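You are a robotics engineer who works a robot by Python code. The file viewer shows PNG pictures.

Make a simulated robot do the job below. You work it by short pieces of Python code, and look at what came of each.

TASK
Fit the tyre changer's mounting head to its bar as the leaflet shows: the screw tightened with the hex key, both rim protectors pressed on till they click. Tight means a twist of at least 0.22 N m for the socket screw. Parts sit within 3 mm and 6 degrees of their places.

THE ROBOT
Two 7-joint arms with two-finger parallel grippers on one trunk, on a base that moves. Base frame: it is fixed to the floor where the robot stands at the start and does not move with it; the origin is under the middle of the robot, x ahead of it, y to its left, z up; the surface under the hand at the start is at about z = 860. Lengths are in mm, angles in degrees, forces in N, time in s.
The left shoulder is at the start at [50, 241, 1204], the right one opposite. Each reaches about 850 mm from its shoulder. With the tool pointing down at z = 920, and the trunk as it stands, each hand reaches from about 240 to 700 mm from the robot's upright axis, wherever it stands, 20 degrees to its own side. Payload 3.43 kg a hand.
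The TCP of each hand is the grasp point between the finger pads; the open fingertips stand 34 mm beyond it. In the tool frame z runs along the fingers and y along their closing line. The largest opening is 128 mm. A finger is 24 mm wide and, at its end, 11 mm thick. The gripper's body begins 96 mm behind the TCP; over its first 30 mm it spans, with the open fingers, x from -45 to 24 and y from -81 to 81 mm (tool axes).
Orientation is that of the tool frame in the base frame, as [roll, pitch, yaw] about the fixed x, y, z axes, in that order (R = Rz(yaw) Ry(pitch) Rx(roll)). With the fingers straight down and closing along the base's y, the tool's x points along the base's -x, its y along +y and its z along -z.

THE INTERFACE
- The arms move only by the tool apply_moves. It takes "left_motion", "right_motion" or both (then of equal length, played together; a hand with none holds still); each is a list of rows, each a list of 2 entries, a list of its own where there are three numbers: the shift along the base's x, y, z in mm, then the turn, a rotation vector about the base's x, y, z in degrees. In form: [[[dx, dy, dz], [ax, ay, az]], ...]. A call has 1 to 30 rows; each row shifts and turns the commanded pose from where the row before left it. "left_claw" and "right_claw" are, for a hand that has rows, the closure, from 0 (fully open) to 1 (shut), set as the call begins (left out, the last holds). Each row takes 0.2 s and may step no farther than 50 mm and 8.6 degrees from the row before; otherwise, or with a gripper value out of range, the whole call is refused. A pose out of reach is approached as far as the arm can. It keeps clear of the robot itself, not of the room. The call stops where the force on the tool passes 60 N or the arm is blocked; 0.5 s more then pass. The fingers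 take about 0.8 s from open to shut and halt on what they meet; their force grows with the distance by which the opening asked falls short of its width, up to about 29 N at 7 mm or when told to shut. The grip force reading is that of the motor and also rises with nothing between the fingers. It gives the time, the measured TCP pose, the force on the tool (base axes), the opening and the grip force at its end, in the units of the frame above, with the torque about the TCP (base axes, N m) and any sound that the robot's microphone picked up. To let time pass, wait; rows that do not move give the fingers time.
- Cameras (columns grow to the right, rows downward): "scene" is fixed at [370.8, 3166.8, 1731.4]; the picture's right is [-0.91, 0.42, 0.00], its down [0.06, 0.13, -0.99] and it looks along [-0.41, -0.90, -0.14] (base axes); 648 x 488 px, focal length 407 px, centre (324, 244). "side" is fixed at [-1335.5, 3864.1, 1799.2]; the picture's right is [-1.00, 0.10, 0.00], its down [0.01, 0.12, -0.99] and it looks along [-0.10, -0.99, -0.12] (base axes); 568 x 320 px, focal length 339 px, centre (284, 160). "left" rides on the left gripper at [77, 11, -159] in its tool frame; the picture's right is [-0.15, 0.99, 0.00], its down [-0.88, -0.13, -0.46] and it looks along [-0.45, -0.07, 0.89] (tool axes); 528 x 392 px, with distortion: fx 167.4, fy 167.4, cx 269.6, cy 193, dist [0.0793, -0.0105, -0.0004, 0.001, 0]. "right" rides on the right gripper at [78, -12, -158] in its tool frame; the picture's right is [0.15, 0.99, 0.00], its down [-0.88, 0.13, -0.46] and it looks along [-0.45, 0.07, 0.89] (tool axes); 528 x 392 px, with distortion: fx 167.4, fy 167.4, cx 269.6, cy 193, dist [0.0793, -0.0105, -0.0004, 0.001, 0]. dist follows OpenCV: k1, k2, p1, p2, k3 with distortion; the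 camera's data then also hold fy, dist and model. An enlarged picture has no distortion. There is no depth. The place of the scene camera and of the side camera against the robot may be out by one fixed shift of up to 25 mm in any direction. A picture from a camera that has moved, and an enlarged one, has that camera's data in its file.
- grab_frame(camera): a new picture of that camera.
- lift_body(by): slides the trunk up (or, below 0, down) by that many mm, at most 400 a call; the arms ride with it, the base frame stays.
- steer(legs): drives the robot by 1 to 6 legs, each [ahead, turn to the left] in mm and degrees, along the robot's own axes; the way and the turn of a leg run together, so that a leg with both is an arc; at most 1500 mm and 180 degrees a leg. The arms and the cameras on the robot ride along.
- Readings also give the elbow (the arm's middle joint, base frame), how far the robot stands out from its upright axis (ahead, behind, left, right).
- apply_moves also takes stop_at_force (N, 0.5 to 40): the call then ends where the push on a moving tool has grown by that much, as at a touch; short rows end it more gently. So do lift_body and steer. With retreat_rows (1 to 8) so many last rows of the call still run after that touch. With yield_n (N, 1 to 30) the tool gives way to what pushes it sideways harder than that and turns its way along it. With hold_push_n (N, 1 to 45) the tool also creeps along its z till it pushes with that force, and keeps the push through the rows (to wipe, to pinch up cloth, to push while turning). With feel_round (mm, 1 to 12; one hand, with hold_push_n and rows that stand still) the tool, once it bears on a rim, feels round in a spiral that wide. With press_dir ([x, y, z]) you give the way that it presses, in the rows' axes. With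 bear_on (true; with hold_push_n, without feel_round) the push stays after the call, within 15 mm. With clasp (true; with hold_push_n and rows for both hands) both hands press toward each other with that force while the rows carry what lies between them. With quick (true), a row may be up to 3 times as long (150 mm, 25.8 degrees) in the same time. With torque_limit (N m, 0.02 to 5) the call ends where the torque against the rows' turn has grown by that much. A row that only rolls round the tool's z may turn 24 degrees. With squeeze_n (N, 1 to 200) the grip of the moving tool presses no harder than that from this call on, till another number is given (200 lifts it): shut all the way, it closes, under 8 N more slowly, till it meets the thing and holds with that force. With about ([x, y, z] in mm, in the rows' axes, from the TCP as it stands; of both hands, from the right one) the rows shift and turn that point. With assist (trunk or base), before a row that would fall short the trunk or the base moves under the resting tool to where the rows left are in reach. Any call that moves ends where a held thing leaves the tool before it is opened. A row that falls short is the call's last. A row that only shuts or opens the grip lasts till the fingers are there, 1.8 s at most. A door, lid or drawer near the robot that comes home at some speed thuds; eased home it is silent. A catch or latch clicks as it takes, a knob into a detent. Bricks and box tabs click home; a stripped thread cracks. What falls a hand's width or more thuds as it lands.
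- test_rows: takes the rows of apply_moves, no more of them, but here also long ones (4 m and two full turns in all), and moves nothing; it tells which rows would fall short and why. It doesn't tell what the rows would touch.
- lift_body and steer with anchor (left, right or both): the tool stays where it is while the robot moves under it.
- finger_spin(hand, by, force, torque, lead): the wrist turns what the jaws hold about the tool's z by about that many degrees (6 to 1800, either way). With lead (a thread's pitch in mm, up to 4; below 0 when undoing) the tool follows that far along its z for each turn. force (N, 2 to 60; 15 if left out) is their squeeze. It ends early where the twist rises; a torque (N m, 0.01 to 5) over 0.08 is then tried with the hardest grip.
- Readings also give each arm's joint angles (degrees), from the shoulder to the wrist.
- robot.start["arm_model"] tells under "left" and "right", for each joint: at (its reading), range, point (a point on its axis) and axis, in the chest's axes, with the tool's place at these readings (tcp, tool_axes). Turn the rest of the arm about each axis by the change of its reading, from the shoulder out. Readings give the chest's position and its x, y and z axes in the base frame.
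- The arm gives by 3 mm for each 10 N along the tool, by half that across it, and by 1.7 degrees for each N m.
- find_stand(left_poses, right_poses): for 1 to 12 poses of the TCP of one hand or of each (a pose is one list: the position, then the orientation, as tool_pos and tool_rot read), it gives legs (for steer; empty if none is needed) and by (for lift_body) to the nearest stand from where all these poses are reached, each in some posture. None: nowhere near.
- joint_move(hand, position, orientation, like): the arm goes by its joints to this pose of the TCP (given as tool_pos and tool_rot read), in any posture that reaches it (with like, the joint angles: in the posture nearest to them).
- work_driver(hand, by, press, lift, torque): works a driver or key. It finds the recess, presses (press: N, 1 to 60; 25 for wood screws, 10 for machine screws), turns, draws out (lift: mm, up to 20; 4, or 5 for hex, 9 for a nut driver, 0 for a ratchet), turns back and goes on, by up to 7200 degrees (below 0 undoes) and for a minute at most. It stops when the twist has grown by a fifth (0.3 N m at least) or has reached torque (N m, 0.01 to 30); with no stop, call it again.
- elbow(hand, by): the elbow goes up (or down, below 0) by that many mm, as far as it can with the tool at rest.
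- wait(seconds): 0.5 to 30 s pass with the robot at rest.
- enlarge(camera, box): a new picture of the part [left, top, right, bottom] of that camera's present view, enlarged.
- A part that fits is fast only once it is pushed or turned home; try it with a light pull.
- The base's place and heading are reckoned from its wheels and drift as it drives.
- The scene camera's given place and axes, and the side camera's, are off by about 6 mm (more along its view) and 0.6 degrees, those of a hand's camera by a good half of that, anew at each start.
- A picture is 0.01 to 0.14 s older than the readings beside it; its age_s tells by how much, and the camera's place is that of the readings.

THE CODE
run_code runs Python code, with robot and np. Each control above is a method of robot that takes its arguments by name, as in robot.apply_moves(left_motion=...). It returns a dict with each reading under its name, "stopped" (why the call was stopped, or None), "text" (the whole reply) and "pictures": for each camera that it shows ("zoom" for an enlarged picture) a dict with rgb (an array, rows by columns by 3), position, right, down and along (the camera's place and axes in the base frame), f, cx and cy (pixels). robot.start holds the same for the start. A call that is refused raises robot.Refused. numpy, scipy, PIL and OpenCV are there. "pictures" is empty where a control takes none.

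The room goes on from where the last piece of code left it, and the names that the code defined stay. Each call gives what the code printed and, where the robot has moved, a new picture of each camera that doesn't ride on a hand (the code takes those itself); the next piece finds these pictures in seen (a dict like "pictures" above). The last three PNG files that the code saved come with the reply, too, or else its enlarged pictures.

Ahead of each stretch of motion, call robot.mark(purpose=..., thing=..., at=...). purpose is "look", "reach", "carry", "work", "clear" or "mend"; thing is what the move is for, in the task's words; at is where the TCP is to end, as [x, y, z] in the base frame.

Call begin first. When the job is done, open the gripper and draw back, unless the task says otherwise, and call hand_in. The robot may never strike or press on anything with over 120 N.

Request:
begin()

```text
The code runs in /workdir/runs/start0.
clock: 0.0
left_tool_pos: [364.8, 75.8, 1239.7]
left_tool_rot: [-179.9, 0.0, -179.8]
left_contact_force: [-0.1, 0.3, -0.8]
left_torque: [-0.02, -0.01, -0.01]
left_opening: 127.9
left_gripper_force: 0.1
left_joint angles: [125.5, 23.9, -83.2, 93.5, 125.2, -107.2, 77.2]
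left_elbow: [288.6, 346.1, 1375.4]
right_tool_pos: [377.2, -339.1, 1186.0]
right_tool_rot: [180.0, -0.1, -180.0]
right_contact_force: [-0.2, -0.5, 0.7]
right_torque: [-0.01, 0.01, -0.02]
right_opening: 128.1
right_gripper_force: 0.0
right_joint angles: [-11.0, 130.8, 27.3, 104.4, -48.4, 90.3, -151.4]
right_elbow: [106.8, -470.1, 1403.6]
trunk travel left (down, up): [-375.0, 26.0]
robot x, y, heading: [-1.5, -2.3, 0.1]
stands out: [424.0, 280.0, 409.0, 544.0]
chest position: [0.1, 0.5, 1203.8]
chest axes: [[1.0, 0.0, 0.0], [0.0, 1.0, 0.0], [0.0, 0.0, 1.0]]
at 0 s; pictures: scene, side
```

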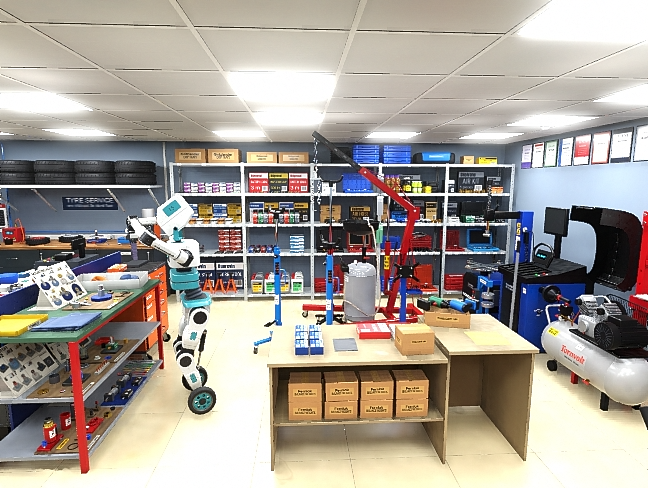

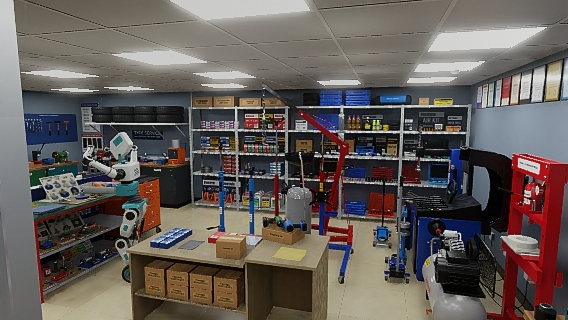

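```python
from PIL import Image
def sv(p,n): Image.fromarray(p['rgb']).save(n)
print(robot.start.keys())
L=robot.grab_frame(camera='left');R=robot.grab_frame(camera='right')
print(L['text']); print({k:v for k,v in L['pictures']['left'].items() if k!='rgb'})
def up(p,n,s=2):
    im=Image.fromarray(p['rgb']); im.resize((im.width*s,im.height*s),Image.LANCZOS).save(n)
up(L['pictures']['left'],'l.png');up(R['pictures']['right'],'r.png')
z=robot.enlarge(camera='scene',box=[0,230,170,350]);sv(z['pictures']['zoom'],'z.png')
print(robot.start['arm_model'])
```

```text
dict_keys(['stopped', 'text', 'clock', 'left_tool_pos', 'left_tool_rot', 'left_contact_force', 'left_torque', 'left_opening', 'left_gripper_force', 'left_joint angles', 'left_elbow', 'right_tool_pos', 'right_tool_rot', 'right_contact_force', 'right_torque', 'right_opening', 'right_gripper_force', 'right_joint angles', 'right_elbow', 'trunk travel left (down, up)', 'robot x, y, heading', 'stands out', 'chest position', 'chest axes', 'pictures', 'arm_model'])
taken
{'position': array([ 289.2,   87.1, 1398.2]), 'right': array([ 0.1456,  0.9894, -0.0022]), 'down': array([ 0.8806, -0.1286,  0.4561]), 'along': array([ 0.4509, -0.0683, -0.8899]), 'f': 167.4, 'cx': 269.6, 'cy': 193.0, 'fy': 167.4, 'dist': array([ 0.0793, -0.0105, -0.0004,  0.001 ,  0.    ]), 'model': 'radial', 'age_s': 0.035}
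{'left': {'at': [125.45, 23.86, -83.21, 93.48, 125.16, -107.18, 77.22], 'range': [[-66.0, 170.0], [-23.0, 147.0], [-147.0, 147.0], [2.0, 144.0], [-164.0, 164.0], [-115.0, 115.0], [-172.0, 172.0]], 'point': [[50.0, 176.8, 0.0], [50.0, 241.2, 0.0], [119.3, 278.8, 49.3], [286.1, 348.4, 171.0], [321.7, 266.0, 210.5], [365.2, 76.1, 271.0], [365.2, 76.0, 216.0]], 'axis': [[0.0, -1.0, 0.0], [-0.58, 0.0, 0.8146], [-0.745, -0.4045, -0.5305], [0.6149, -0.1081, -0.7811], [-0.2129, 0.931, -0.2965], [-0.9749, -0.2228, 0.0006], [0.0003, 0.0013, 1.0]], 'slides': [False, False, False, False, False, False, False], 'tcp': [365.1, 75.7, 35.0], 'tool_axes': [[-1.0, -0.0016, 0.0003], [-0.0016, 1.0, -0.0013], [-0.0003, -0.0013, -1.0]]}, 'right': {'at': [-10.98, 130.78, 27.28, 104.42, -48.38, 90.35, -151.42], 'range': [[-66.0, 170.0], [-23.0, 147.0], [-147.0, 147.0], [2.0, 144.0], [-164.0, 164.0], [-115.0, 115.0], [-172.0, 172.0]], 'point': [[50.0, -176.7, 0.0], [50.0, -241.1, 0.0], [61.6, -311.6, 59.6], [107.3, -469.9, 202.2], [198.7, -437.1, 216.1], [377.8, -339.5, 217.4], [377.8, -339.5, 162.4]], 'axis': [[0.0, -1.0, 0.0], [-0.9817, 0.0, 0.1904], [0.1244, -0.7572, 0.6412], [-0.3218, 0.5805, 0.748], [0.8781, 0.4785, 0.0064], [-0.4785, 0.8781, 0.0006], [0.0, 0.0007, -1.0]], 'slides': [False, False, False, False, False, False, False], 'tcp': [377.8, -339.4, -18.6], 'tool_axes': [[-1.0, -0.0001, 0.0], [-0.0001, 1.0, 0.0007], [0.0, 0.0007, -1.0]]}}
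at 0 s; pictures: l.png, r.png, z.png
```

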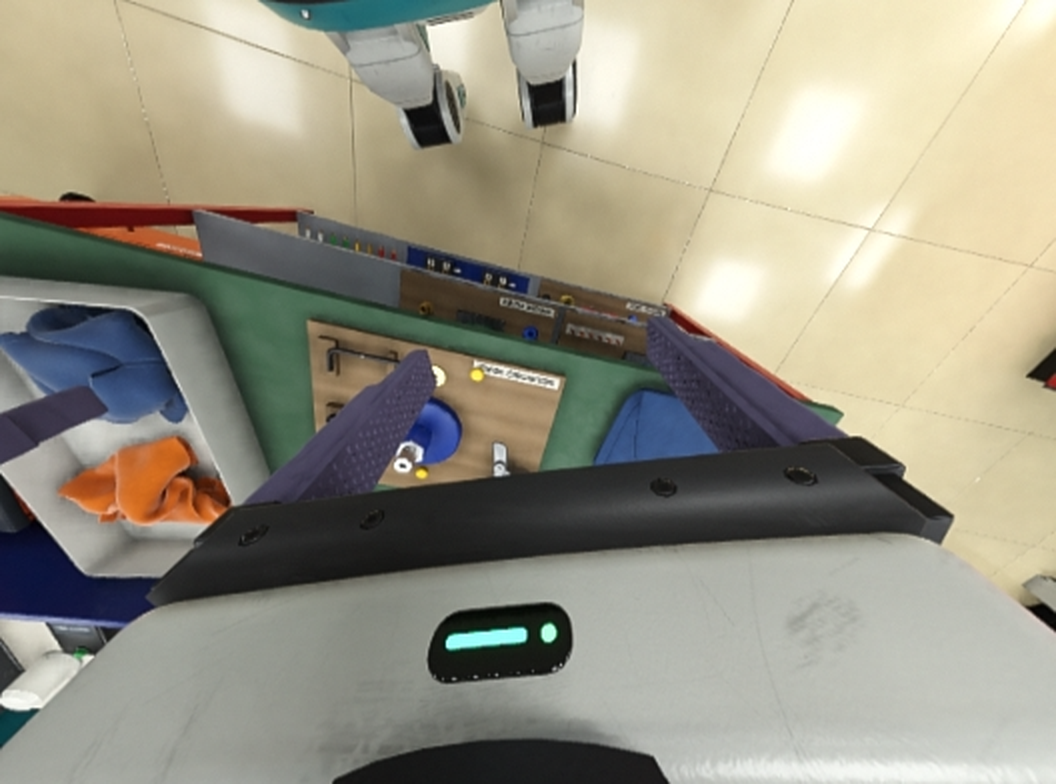

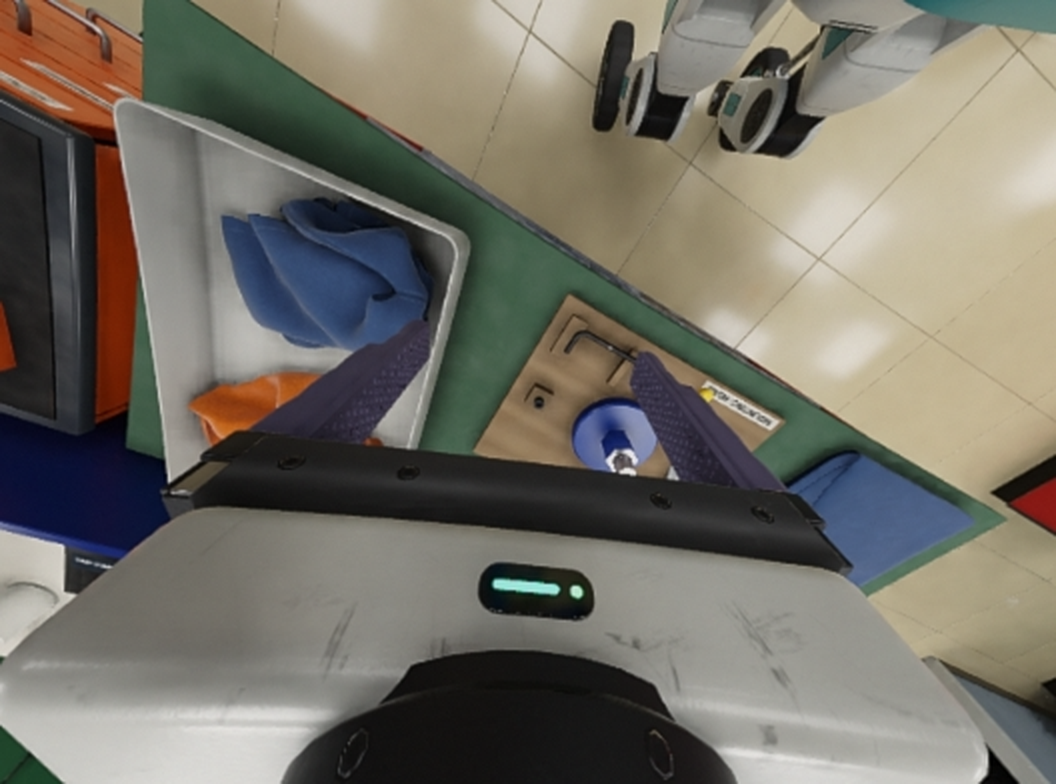

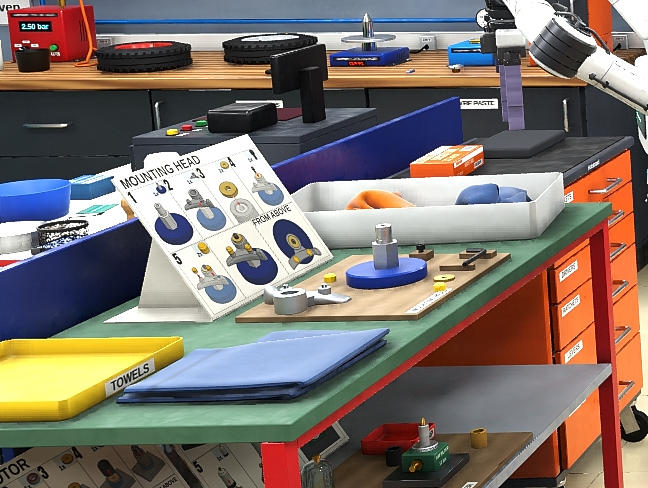

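```python
def zoom(cam,box,n,s=1.6):
    z=robot.enlarge(camera=cam,box=box)['pictures']['zoom']
    im=Image.fromarray(z['rgb']); im.resize((int(im.width*s),int(im.height*s)),Image.LANCZOS).save(n); return z
z1=zoom('scene',[25,260,95,315],'z1.png',2)
z2=zoom('scene',[60,275,140,325],'z2.png',2)
z3=zoom('side',[35,168,90,208],'z3.png',2)
for z in (z1,z2,z3): print(z['rgb'].shape,{k:v for k,v in z.items() if k!='rgb'})
```

```text
(488, 648, 3) {'position': array([ 370.8, 3166.8, 1731.4]), 'right': array([-0.9086,  0.4177,  0.    ]), 'down': array([ 0.0589,  0.1281, -0.99  ]), 'along': array([-0.4136, -0.8995, -0.141 ]), 'f': 3612.3, 'cx': 2666.4, 'cy': -142.0, 'age_s': 0.061}
(488, 648, 3) {'position': array([ 370.8, 3166.8, 1731.4]), 'right': array([-0.9086,  0.4177,  0.    ]), 'down': array([ 0.0589,  0.1281, -0.99  ]), 'along': array([-0.4136, -0.8995, -0.141 ]), 'f': 3297.7, 'cx': 2138.4, 'cy': -209.6, 'age_s': 0.061}
(320, 568, 3) {'position': array([-1335.5,  3864.1,  1799.2]), 'right': array([-0.9953,  0.0965,  0.    ]), 'down': array([ 0.0117,  0.1205, -0.9926]), 'along': array([-0.0957, -0.988 , -0.1211]), 'f': 2715.2, 'cx': 2056.0, 'cy': -64.0, 'age_s': 0.065}
at 0 s; pictures: z1.png, z2.png, z3.png
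```

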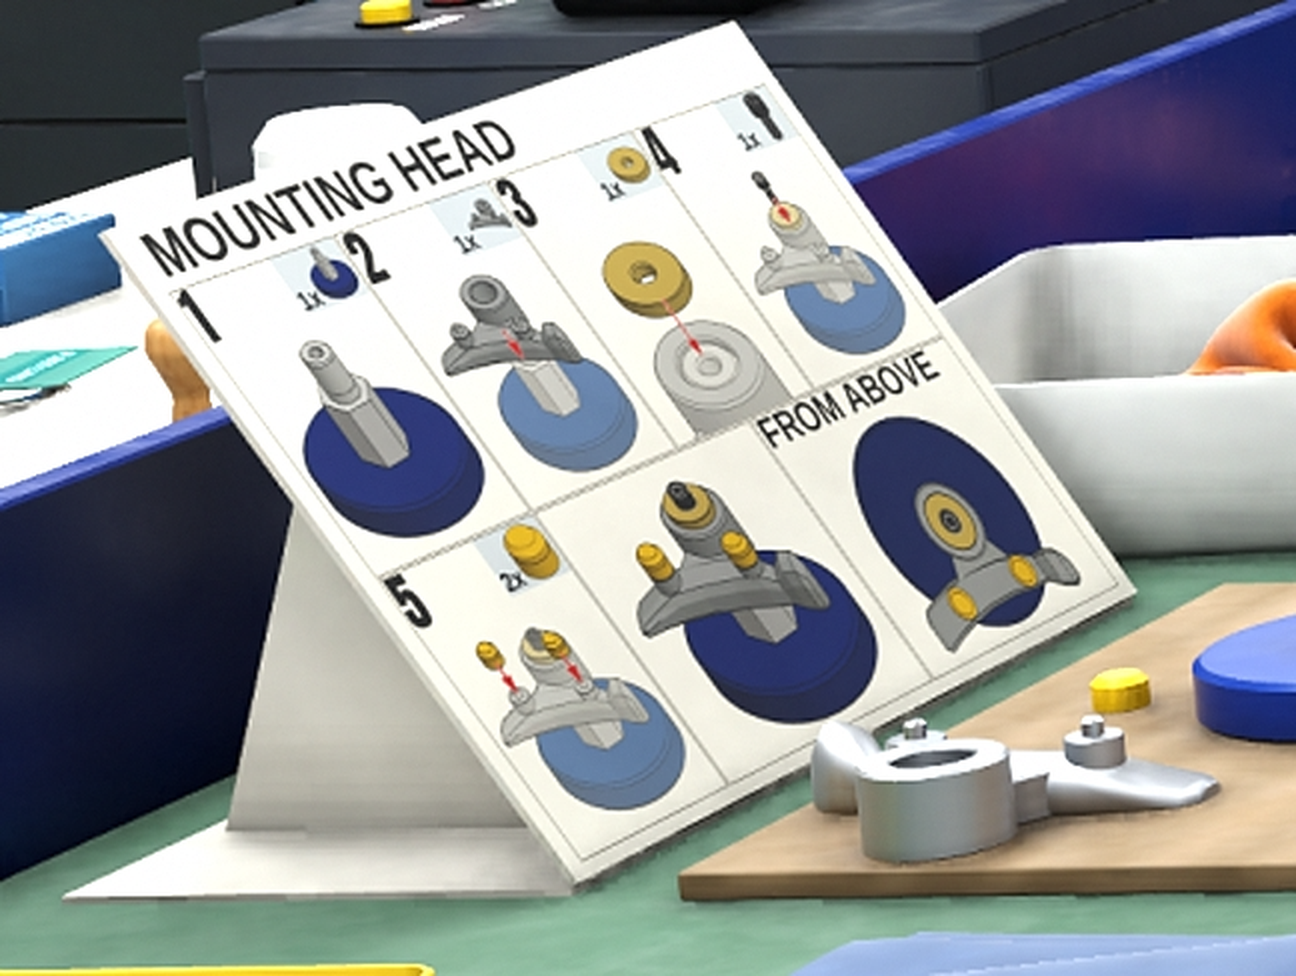

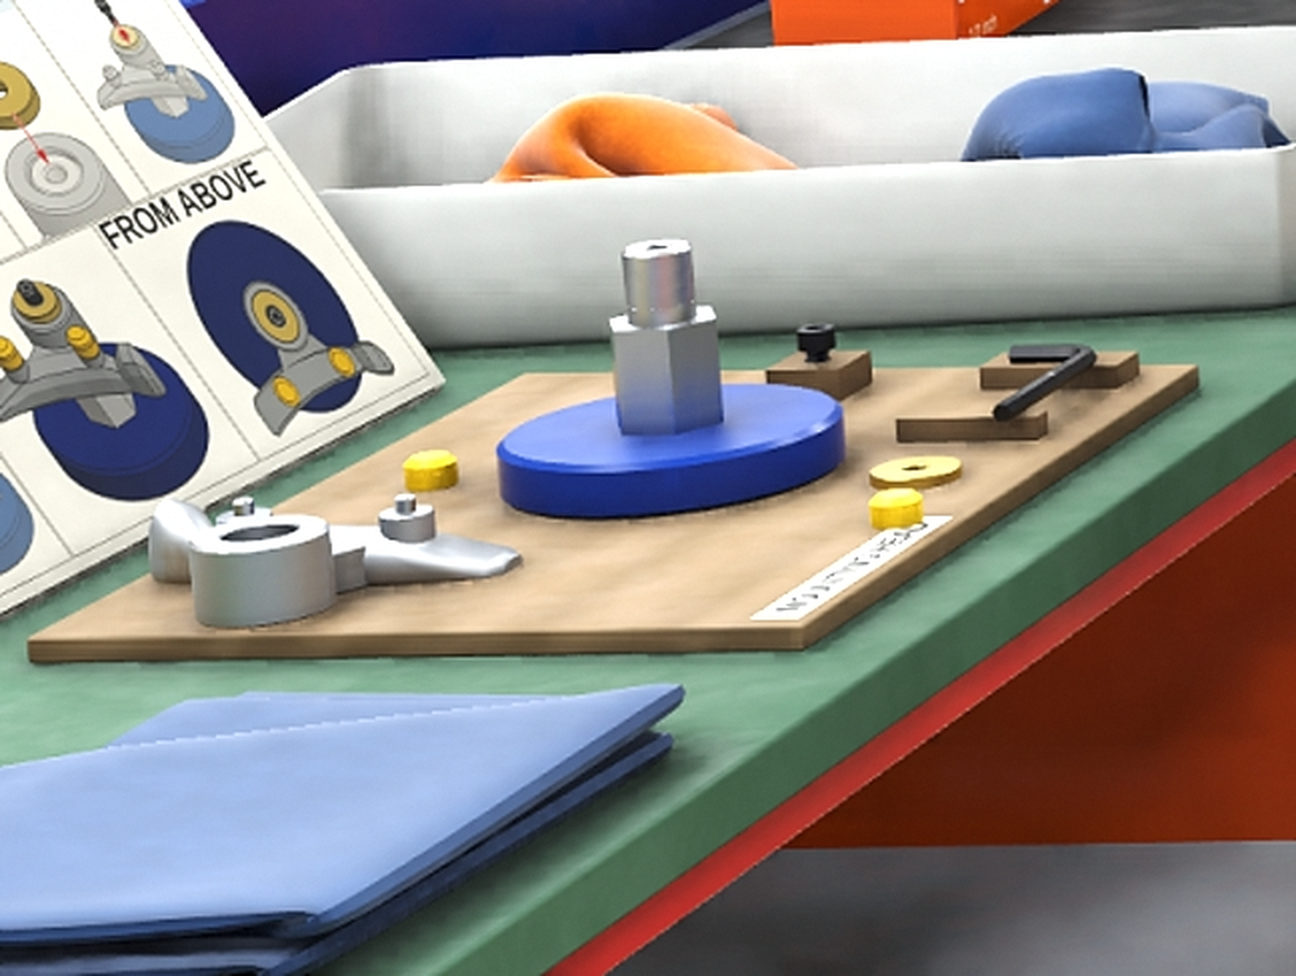

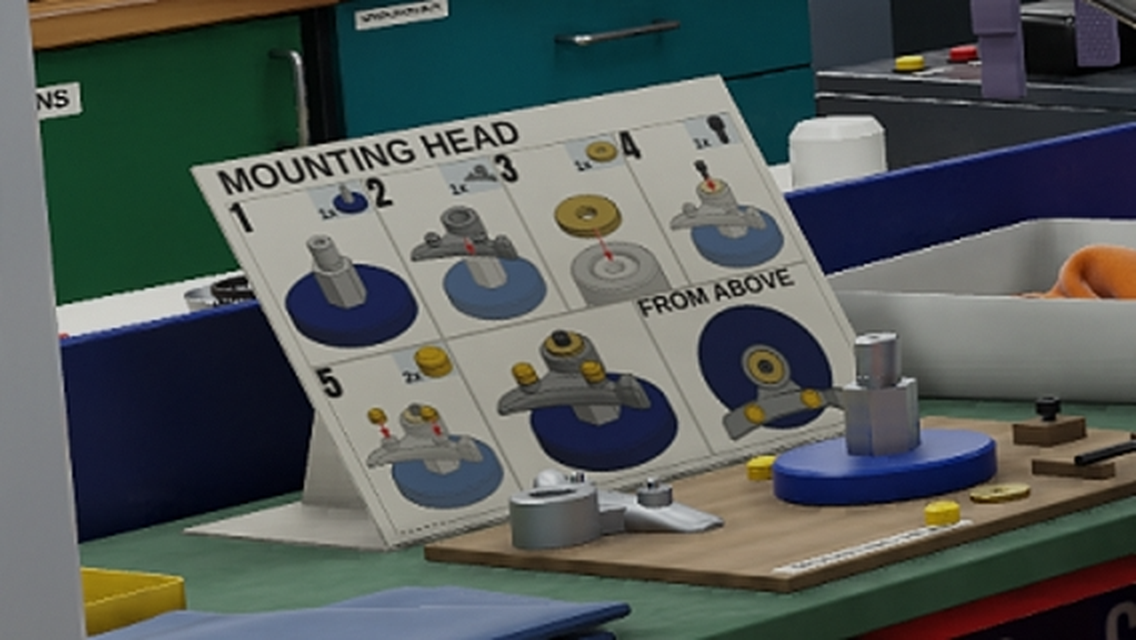

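```python
zl=zoom('left',[145,150,295,260],'z1.png',2.4)
zr=zoom('right',[225,135,405,260],'z2.png',2.4)
zs=zoom('scene',[95,285,135,315],'z3.png',2)
for z in (zl,zr,zs): print(z['rgb'].shape,{k:v for k,v in z.items() if k!='rgb'})
```

```text
(393, 528, 3) {'position': array([ 289.2,   87.1, 1398.2]), 'right': array([ 0.1456,  0.9894, -0.0022]), 'down': array([ 0.8806, -0.1286,  0.4561]), 'along': array([ 0.4509, -0.0683, -0.8899]), 'f': 604.2, 'cx': 435.2, 'cy': 154.0, 'age_s': 0.035}
(393, 528, 3) {'position': array([ 300.8, -351.3, 1344.5]), 'right': array([-1.468e-01,  9.892e-01, -5.000e-04]), 'down': array([0.8798, 0.1308, 0.4569]), 'along': array([ 0.4521,  0.0666, -0.8895]), 'f': 508.3, 'cx': 134.8, 'cy': 183.0, 'age_s': 0.031}
(488, 648, 3) {'position': array([ 370.8, 3166.8, 1731.4]), 'right': array([-0.9086,  0.4177,  0.    ]), 'down': array([ 0.0589,  0.1281, -0.99  ]), 'along': array([-0.4136, -0.8995, -0.141 ]), 'f': 6513.9, 'cx': 3668.0, 'cy': -652.0, 'age_s': 0.061}
at 0 s; pictures: z1.png, z2.png, z3.png
```

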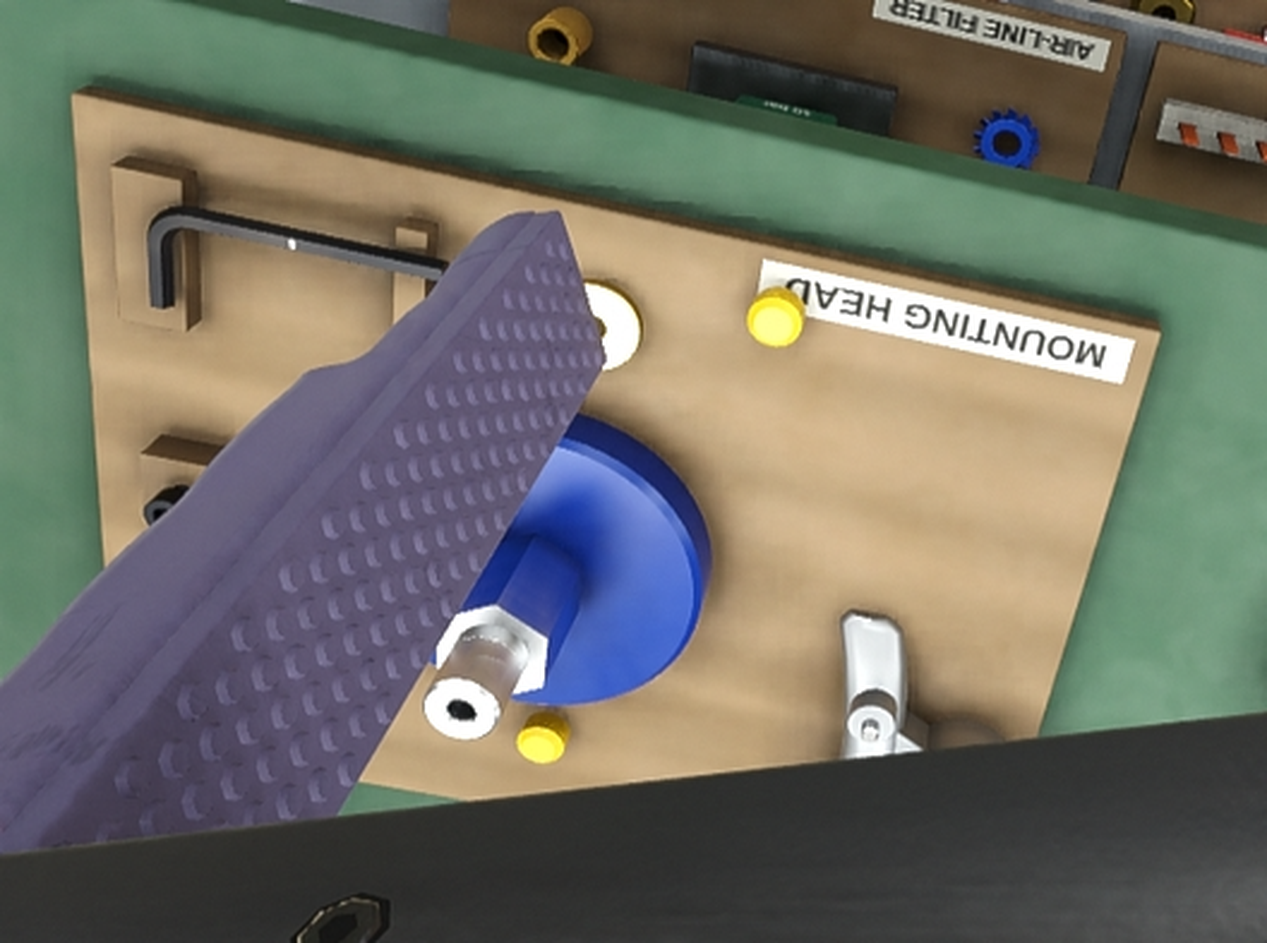

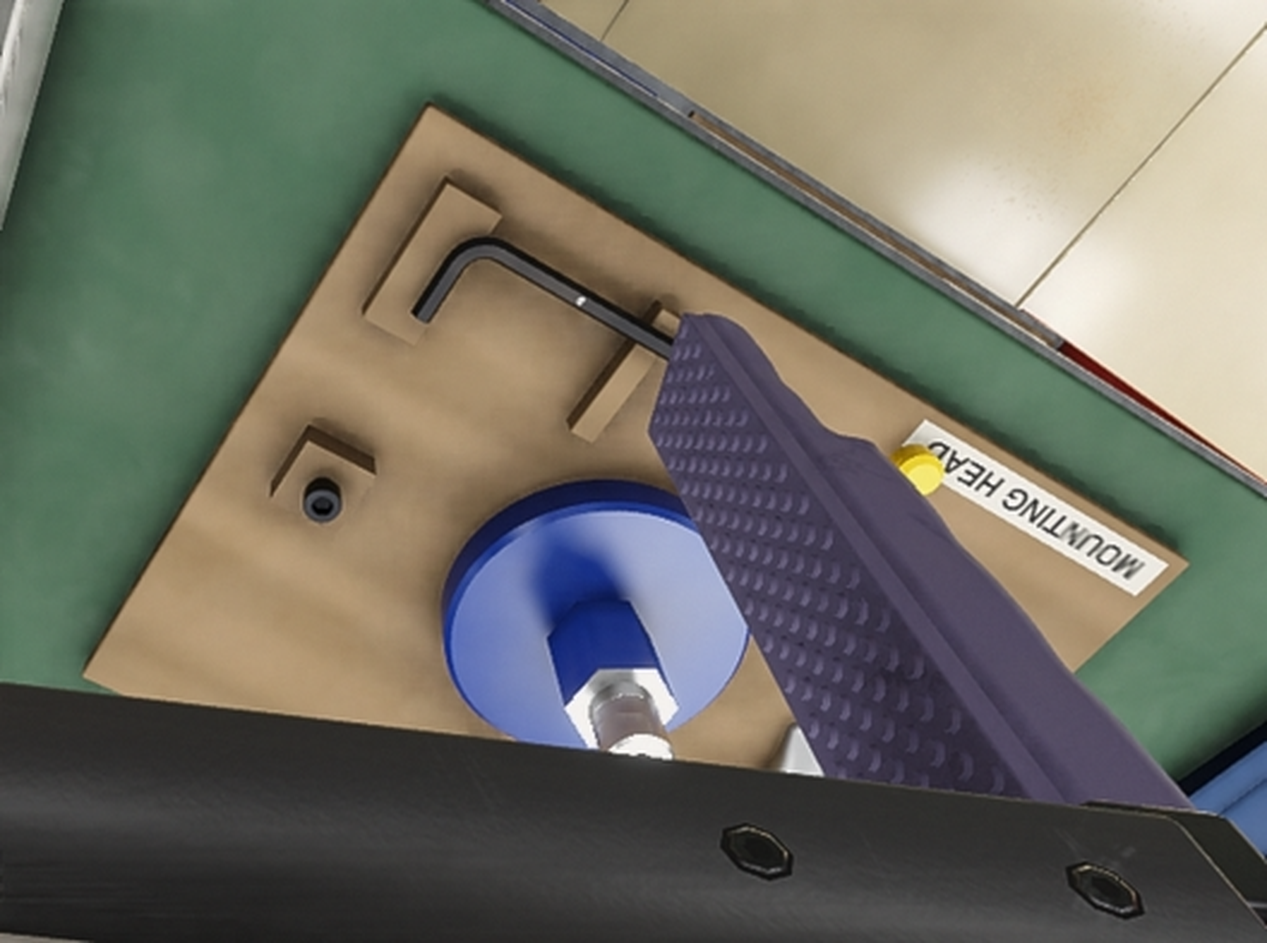

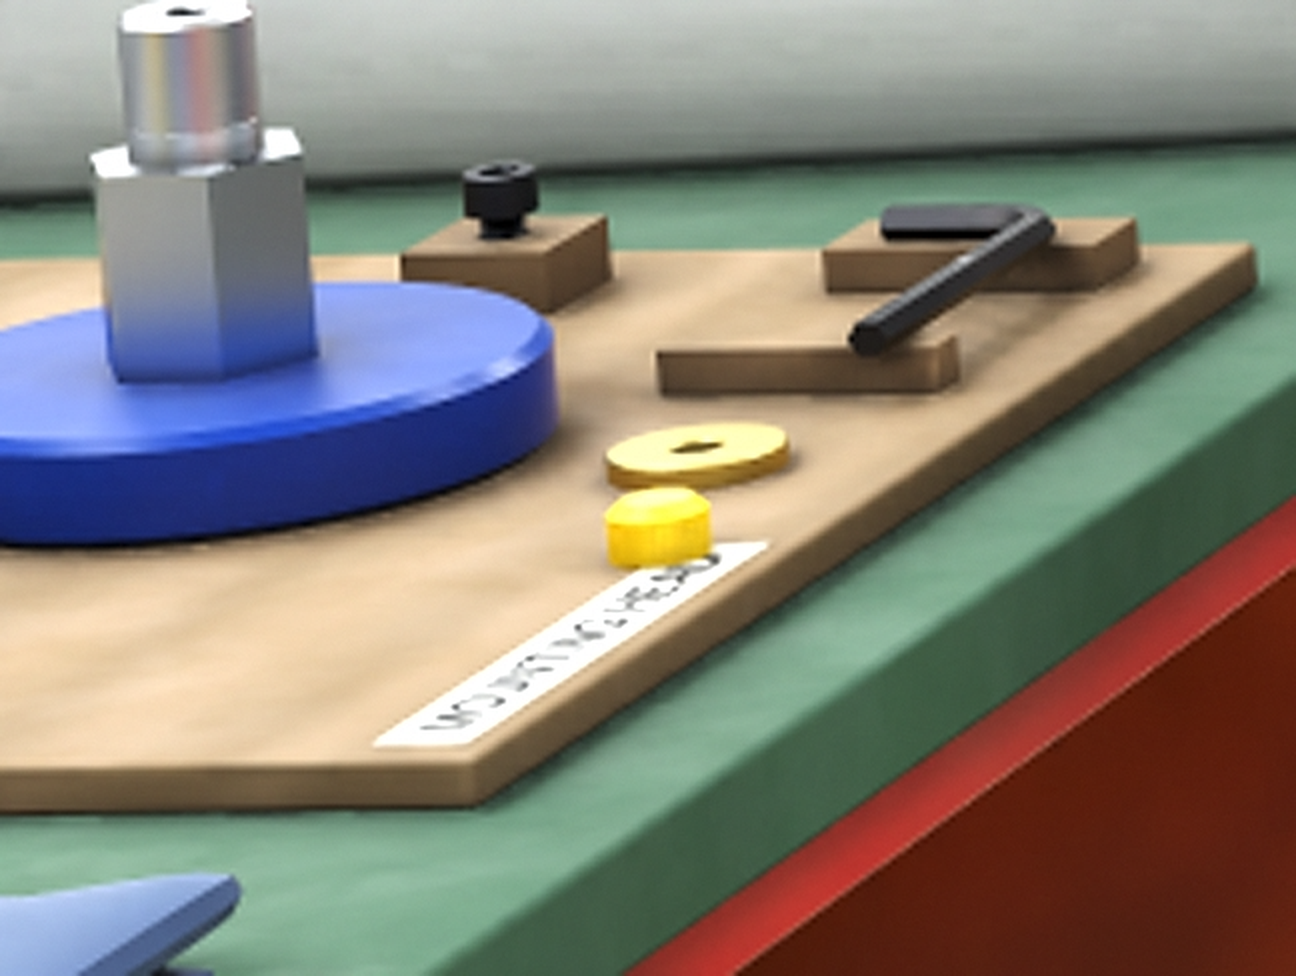

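```python
from scipy.spatial.transform import Rotation as Ro
from scipy.optimize import least_squares
np.set_printoptions(precision=2,suppress=True,linewidth=160)
def ray(p,u,v,s=1):
    u=(u+.5)/s-.5+.5;v=(v+.5)/s-.5+.5
    d=p['along']+p['right']*(u-p['cx'])/p['f']+p['down']*(v-p['cy'])/p['f']
    return np.array(p['position'],float),d/np.linalg.norm(d)
def proj(p,X,s=1):
    d=np.asarray(X,float)-p['position'];z=d@p['along']
    return np.stack([(d@p['right']/z*p['f']+p['cx'])*s-.5,(d@p['down']/z*p['f']+p['cy'])*s-.5],-1)
def onz(p,u,v,z,s=1):
    o,d=ray(p,u,v,s);return o+d*(z-o[2])/d[2]
def tri(rays):
    A=np.zeros((3,3));b=np.zeros(3)
    for o,d in rays:
        M=np.eye(3)-np.outer(d,d);A+=M;b+=M@o
    X=np.linalg.solve(A,b);return X,[round(float(np.linalg.norm(np.cross(X-o,d))),2) for o,d in rays]
views={'zl':(zl,2.4,'L'),'zr':(zr,2.4,'R'),'z1':(z1,2,'S'),'z2':(z2,2,'S'),'zs':(zs,2,'S'),'z3':(z3,2,'D')}
obs={'A':{'zl':(73,95),'zr':(430,107),'z2':(1198,366),'zs':(1253,245)},
'B':{'zl':(1161,331),'zr':(1188,565),'z2':(803,627),'zs':(473,760),'z3':(782,577)},
'C':{'zr':(83,677),'z2':(527,373)},
'D':{'z2':(28,640),'z3':(426,547),'z1':(680,874)},
'bar':{'zl':(461,708),'zr':(642,757),'z2':(657,246),'z3':(877,338)},
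'p1':{'zl':(775,322),'z2':(896,494),'z3':(942,505)},
'p2':{'zl':(541,743),'z2':(430,456)},
'dot':{'zl':(291,243),'zr':(581,301),'zs':(964,259)},
'kshort':{'zl':(162,305),'zr':(421,318),'zs':(884,222)},
'screw':{'zr':(321,503),'z2':(816,328),'z3':(1048,400)},
'washer':{'zl':(597,327),'z2':(915,467),'z3':(999,490)},
'pin1':{'zl':(869,733),'z2':(405,497),'z3':(654,481)},
'pin2':{'z2':(243,500),'z3':(579,473)},
'hub':{'z2':(259,532),'z3':(553,492)},
}
for k,o in obs.items(): print(k,*tri([ray(views[v][0],*uv,views[v][1]) for v,uv in o.items()]))
def adj(p,c):
    q=dict(p);Rm=Ro.from_rotvec(np.radians(c[3:])).as_matrix()
    q['position']=p['position']+c[:3]
    for k in('right','down','along'):q[k]=Rm@p[k]
    return q
names=list(obs);cams=['L','R','S','D']
X0=np.array([tri([ray(views[v][0],*uv,views[v][1]) for v,uv in obs[k].items()])[0] for k in names])
def res(x):
    C=x[:24].reshape(4,6);X=x[24:].reshape(-1,3);r=[]
    for i,c in enumerate(cams):
        r+=list(C[i,:3]/(2 if i<2 else 15))+list(C[i,3:]/(.25 if i<2 else .5))
    for k,Xk in zip(names,X):
        for v,uv in obs[k].items():
            p,s,c=views[v];r+=list((proj(adj(p,C[cams.index(c)]),Xk,s)-uv)/1.5)
    return np.array(r)
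sol=least_squares(res,np.r_[np.zeros(24),X0.ravel()]);C0=sol.x[:24].reshape(4,6);print(C0,sol.cost)
P0=dict(zip(names,sol.x[24:].reshape(-1,3)))
for k in P0:print(k,P0[k])
```

```text
A [ 408.09 -293.2   894.33] [23.95, 18.9, 19.98, 20.58]
B [560.34  87.34 885.49] [20.93, 18.46, 21.26, 21.86, 6.16]
C [ 704.34 -413.52  886.36] [23.11, 23.11]
D [ 888.25 -111.94  870.8 ] [3.46, 7.78, 4.33]
bar [ 617.54 -181.66  990.2 ] [13.79, 16.05, 31.85, 5.82]
p1 [525.01 -55.72 901.2 ] [17.64, 25.94, 9.28]
p2 [ 725.74 -211.58  898.31] [23.35, 23.35]
dot [ 463.33 -225.19  908.07] [17.09, 13.19, 28.72]
kshort [ 481.57 -285.1   904.4 ] [16.78, 13.8, 29.52]
screw [ 567.73 -319.08  918.8 ] [19.13, 26.75, 8.35]
washer [ 520.07 -127.4   894.46] [17.82, 26.38, 9.69]
pin1 [715.92 -56.93 920.09] [18.39, 25.21, 9.12]
pin2 [ 811.65 -165.64  907.64] [5.78, 5.78]
hub [ 799.07 -107.67  907.07] [5.56, 5.56]
[[ 1.3  -0.06 -3.1   0.19 -0.07  0.1 ]
 [-1.17  0.03  3.4   0.36  0.17  0.05]
 [-0.79  0.69 -7.95  0.41 -0.1  -0.59]
 [-6.59  0.96 -8.51  0.11 -0.02  0.07]] 19.7070910154162
A [ 392.6 -292.3  868. ]
B [547.95  98.06 869.02]
C [ 686.27 -408.86  869.55]
D [842.19 -24.09 867.52]
bar [ 609.47 -175.41  977.35]
p1 [515.33 -51.32 882.6 ]
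p2 [ 708.46 -205.6   883.02]
dot [ 454.59 -221.25  889.51]
kshort [ 472.9  -282.53  885.62]
screw [ 556.01 -310.97  900.39]
washer [ 510.21 -123.52  875.58]
pin1 [703.96 -49.64 905.31]
pin2 [767.12 -77.5  904.53]
hub [755.64 -22.4  903.8 ]
at 0 s; pictures: none, as the robot has not moved
```

```python
n_=np.array([0.929,-0.370,0]);l_=np.array([0.370,0.929,0])
zra=adj(zr,C0[1]);zla=adj(zl,C0[0])
for uv in [(478,0),(1267,520)]:
    X=onz(zra,*uv,860,2.4);print(X,X@n_)
a=zoom('right',[270,150,336,200],'z1.png',2.4)
b=zoom('scene',[110,185,260,425],'z2.png',2)
c=zoom('left',[180,200,246,250],'z3.png',2.4)
zk0,zb0=a,c
```

```text
[ 352.35 -280.87  860.  ] 431.2514636593755
[524.31 131.62 860.  ] 438.38733704410436
at 0 s; pictures: z1.png, z2.png, z3.png
```

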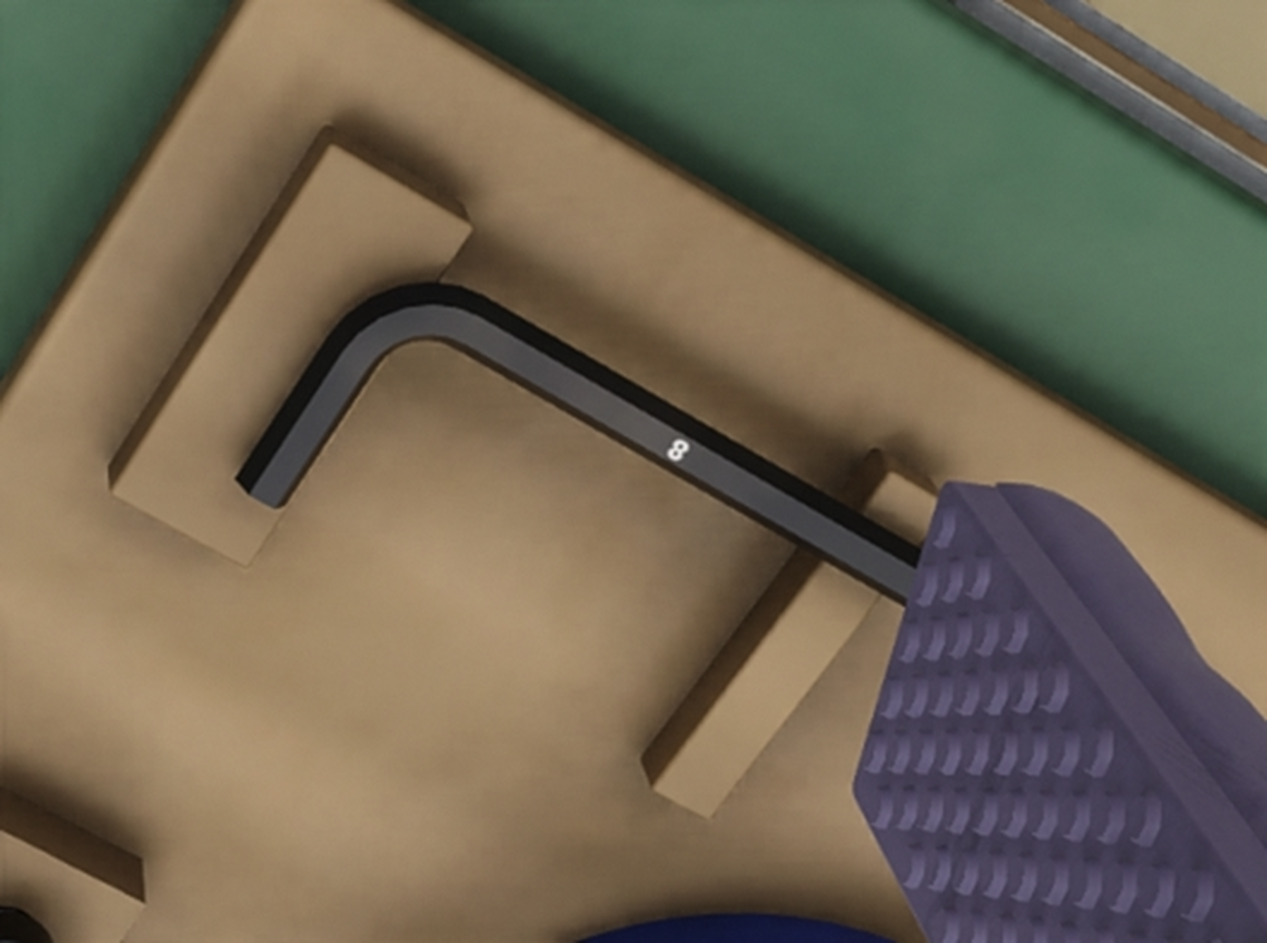

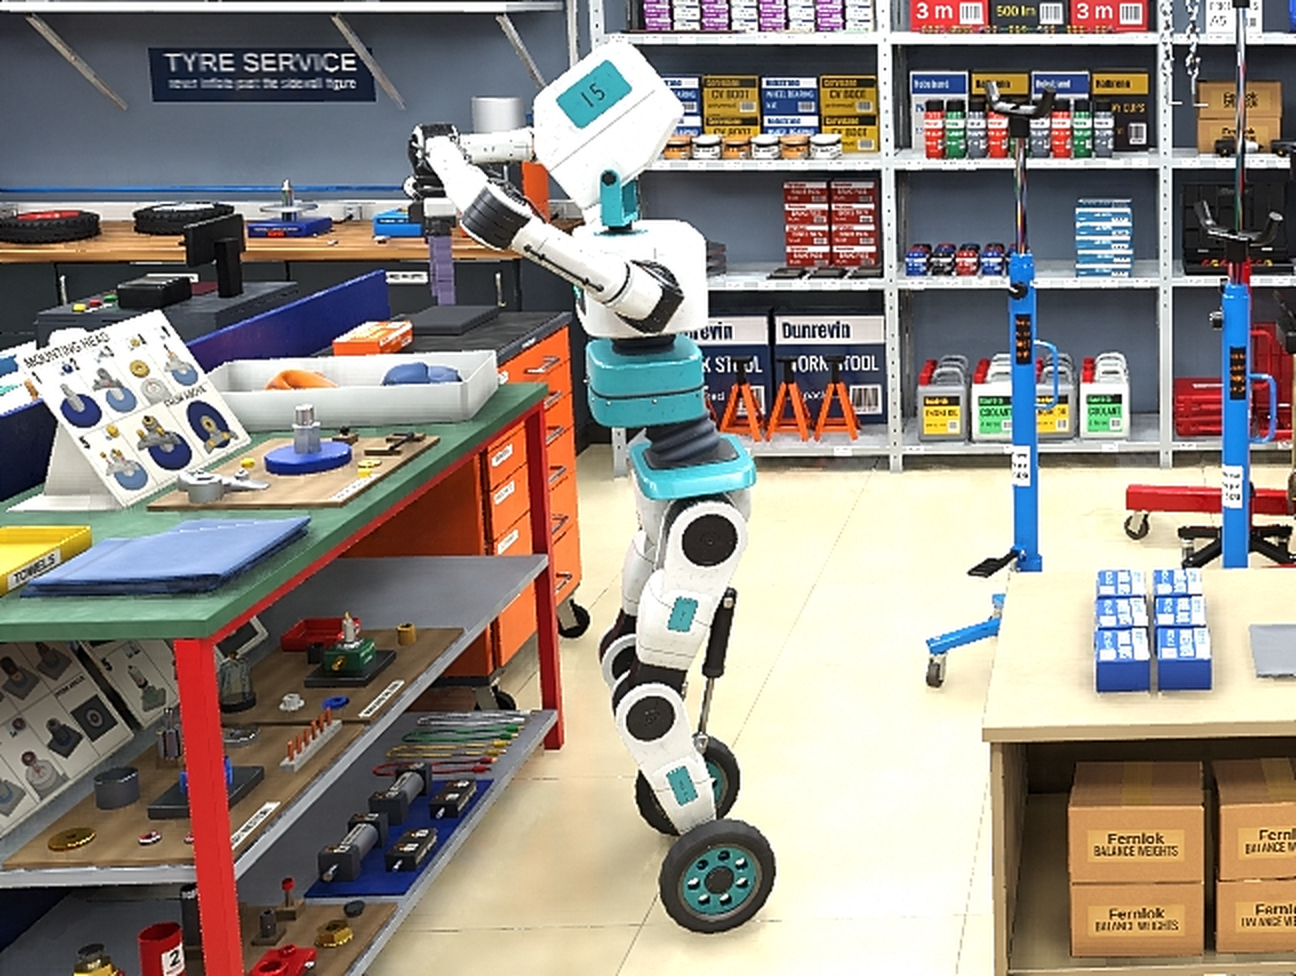

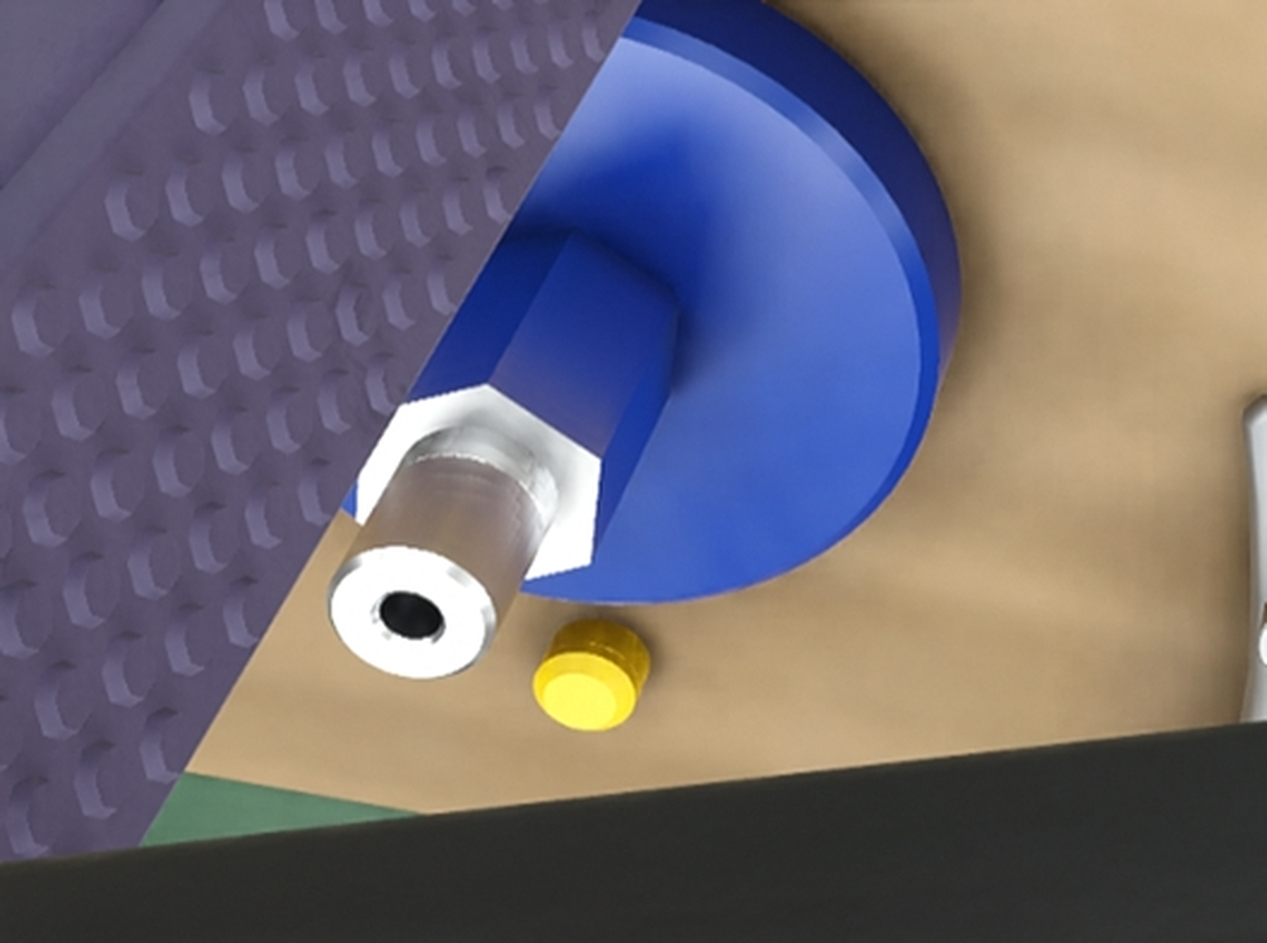

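```python
import cv2
src=np.float32([[103,232],[735,20],[1138,592],[578,880]])/2
H=cv2.getPerspectiveTransform(src,np.float32([[0,0],[1400,0],[1400,990],[0,990]]))
Image.fromarray(cv2.warpPerspective(z1['rgb'],H,(1400,990),flags=cv2.INTER_CUBIC)).save('z1.png')
zb=adj(zb0,C0[0]);zk=adj(zk0,C0[1])
for zt in (945,947,949):
    pts=[onz(zb,*uv,zt,2.4) for uv in [(488,385),(601,458),(593,565),(356,521)]]
    print(zt,[(np.round(np.linalg.norm((p-P0['bar'])[:2]),1),np.round(np.degrees(np.arctan2(*(p-P0['bar'])[1::-1])),1)) for p in pts], [np.round(np.degrees(np.arctan2(*(pts[i+1]-pts[i])[1::-1])),1) for i in range(2)])
print('spigot',np.linalg.norm(onz(zb,329,605,976,2.4)-onz(zb,496,618,976,2.4)))
print('prot',np.linalg.norm(onz(zb,533,685,879,2.4)-onz(zb,637,692,879,2.4)))
for uv in [(264,501),(363,338),(480,333),(677,451),(912,580)]: print(onz(zk,*uv,889,2.4))
for uv in [(335,141),(472,228),(245,567),(110,489),(891,472),(653,787),(709,819)]: print('blk',onz(zk,*uv,881,2.4))
zh=zoom('scene',[64,294,100,321],'z2.png',2)
zh2=zoom('side',[52,186,84,204],'z3.png',2.3)
for lp in ([[755,-22,915,180,0,180],[609,-175,1040,180,0,180]],):
    print(robot.find_stand(left_poses=lp)); print(robot.find_stand(right_poses=lp))
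```

```text
945 [(np.float64(22.5), np.float64(156.7)), (np.float64(23.7), np.float64(96.4)), (np.float64(25.2), np.float64(36.8)), (np.float64(24.0), np.float64(-79.3))] [np.float64(39.1), np.float64(-20.5)]
947 [(np.float64(24.2), np.float64(155.5)), (np.float64(25.0), np.float64(99.4)), (np.float64(24.7), np.float64(40.9)), (np.float64(22.5), np.float64(-82.2))] [np.float64(39.1), np.float64(-20.5)]
949 [(np.float64(25.9), np.float64(154.5)), (np.float64(26.3), np.float64(102.0)), (np.float64(24.3), np.float64(45.2)), (np.float64(21.1), np.float64(-85.6))] [np.float64(39.1), np.float64(-20.5)]
spigot 27.689007084533817
prot 21.612157803094885
[ 472.46 -282.6   889.  ]
[ 444.37 -272.64  889.  ]
[ 441.02 -255.3   889.  ]
[ 455.14 -221.23  889.  ]
[ 470.73 -179.47  889.  ]
blk [ 417.37 -281.48  881.  ]
blk [ 427.44 -258.38  881.  ]
blk [ 486.97 -282.33  881.  ]
blk [ 477.01 -305.74  881.  ]
blk [ 456.38 -184.82  881.  ]
blk [ 515.79 -208.61  881.  ]
blk [ 520.24 -197.99  881.  ]
{'stopped': None, 'text': 'legs: [[150.0, 0.0], [0.0, -30.0]]\nby: 0.0', 'legs': [[150.0, 0.0], [0.0, -30.0]], 'by': 0.0, 'pictures': {}}
{'stopped': None, 'text': 'legs: [[0.0, 45.0], [318.2, 0.0], [0.0, -45.0]]\nby: 0.0', 'legs': [[0.0, 45.0], [318.2, 0.0], [0.0, -45.0]], 'by': 0.0, 'pictures': {}}
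at 0 s; pictures: scene, side, z1.png, z2.png, z3.png
```

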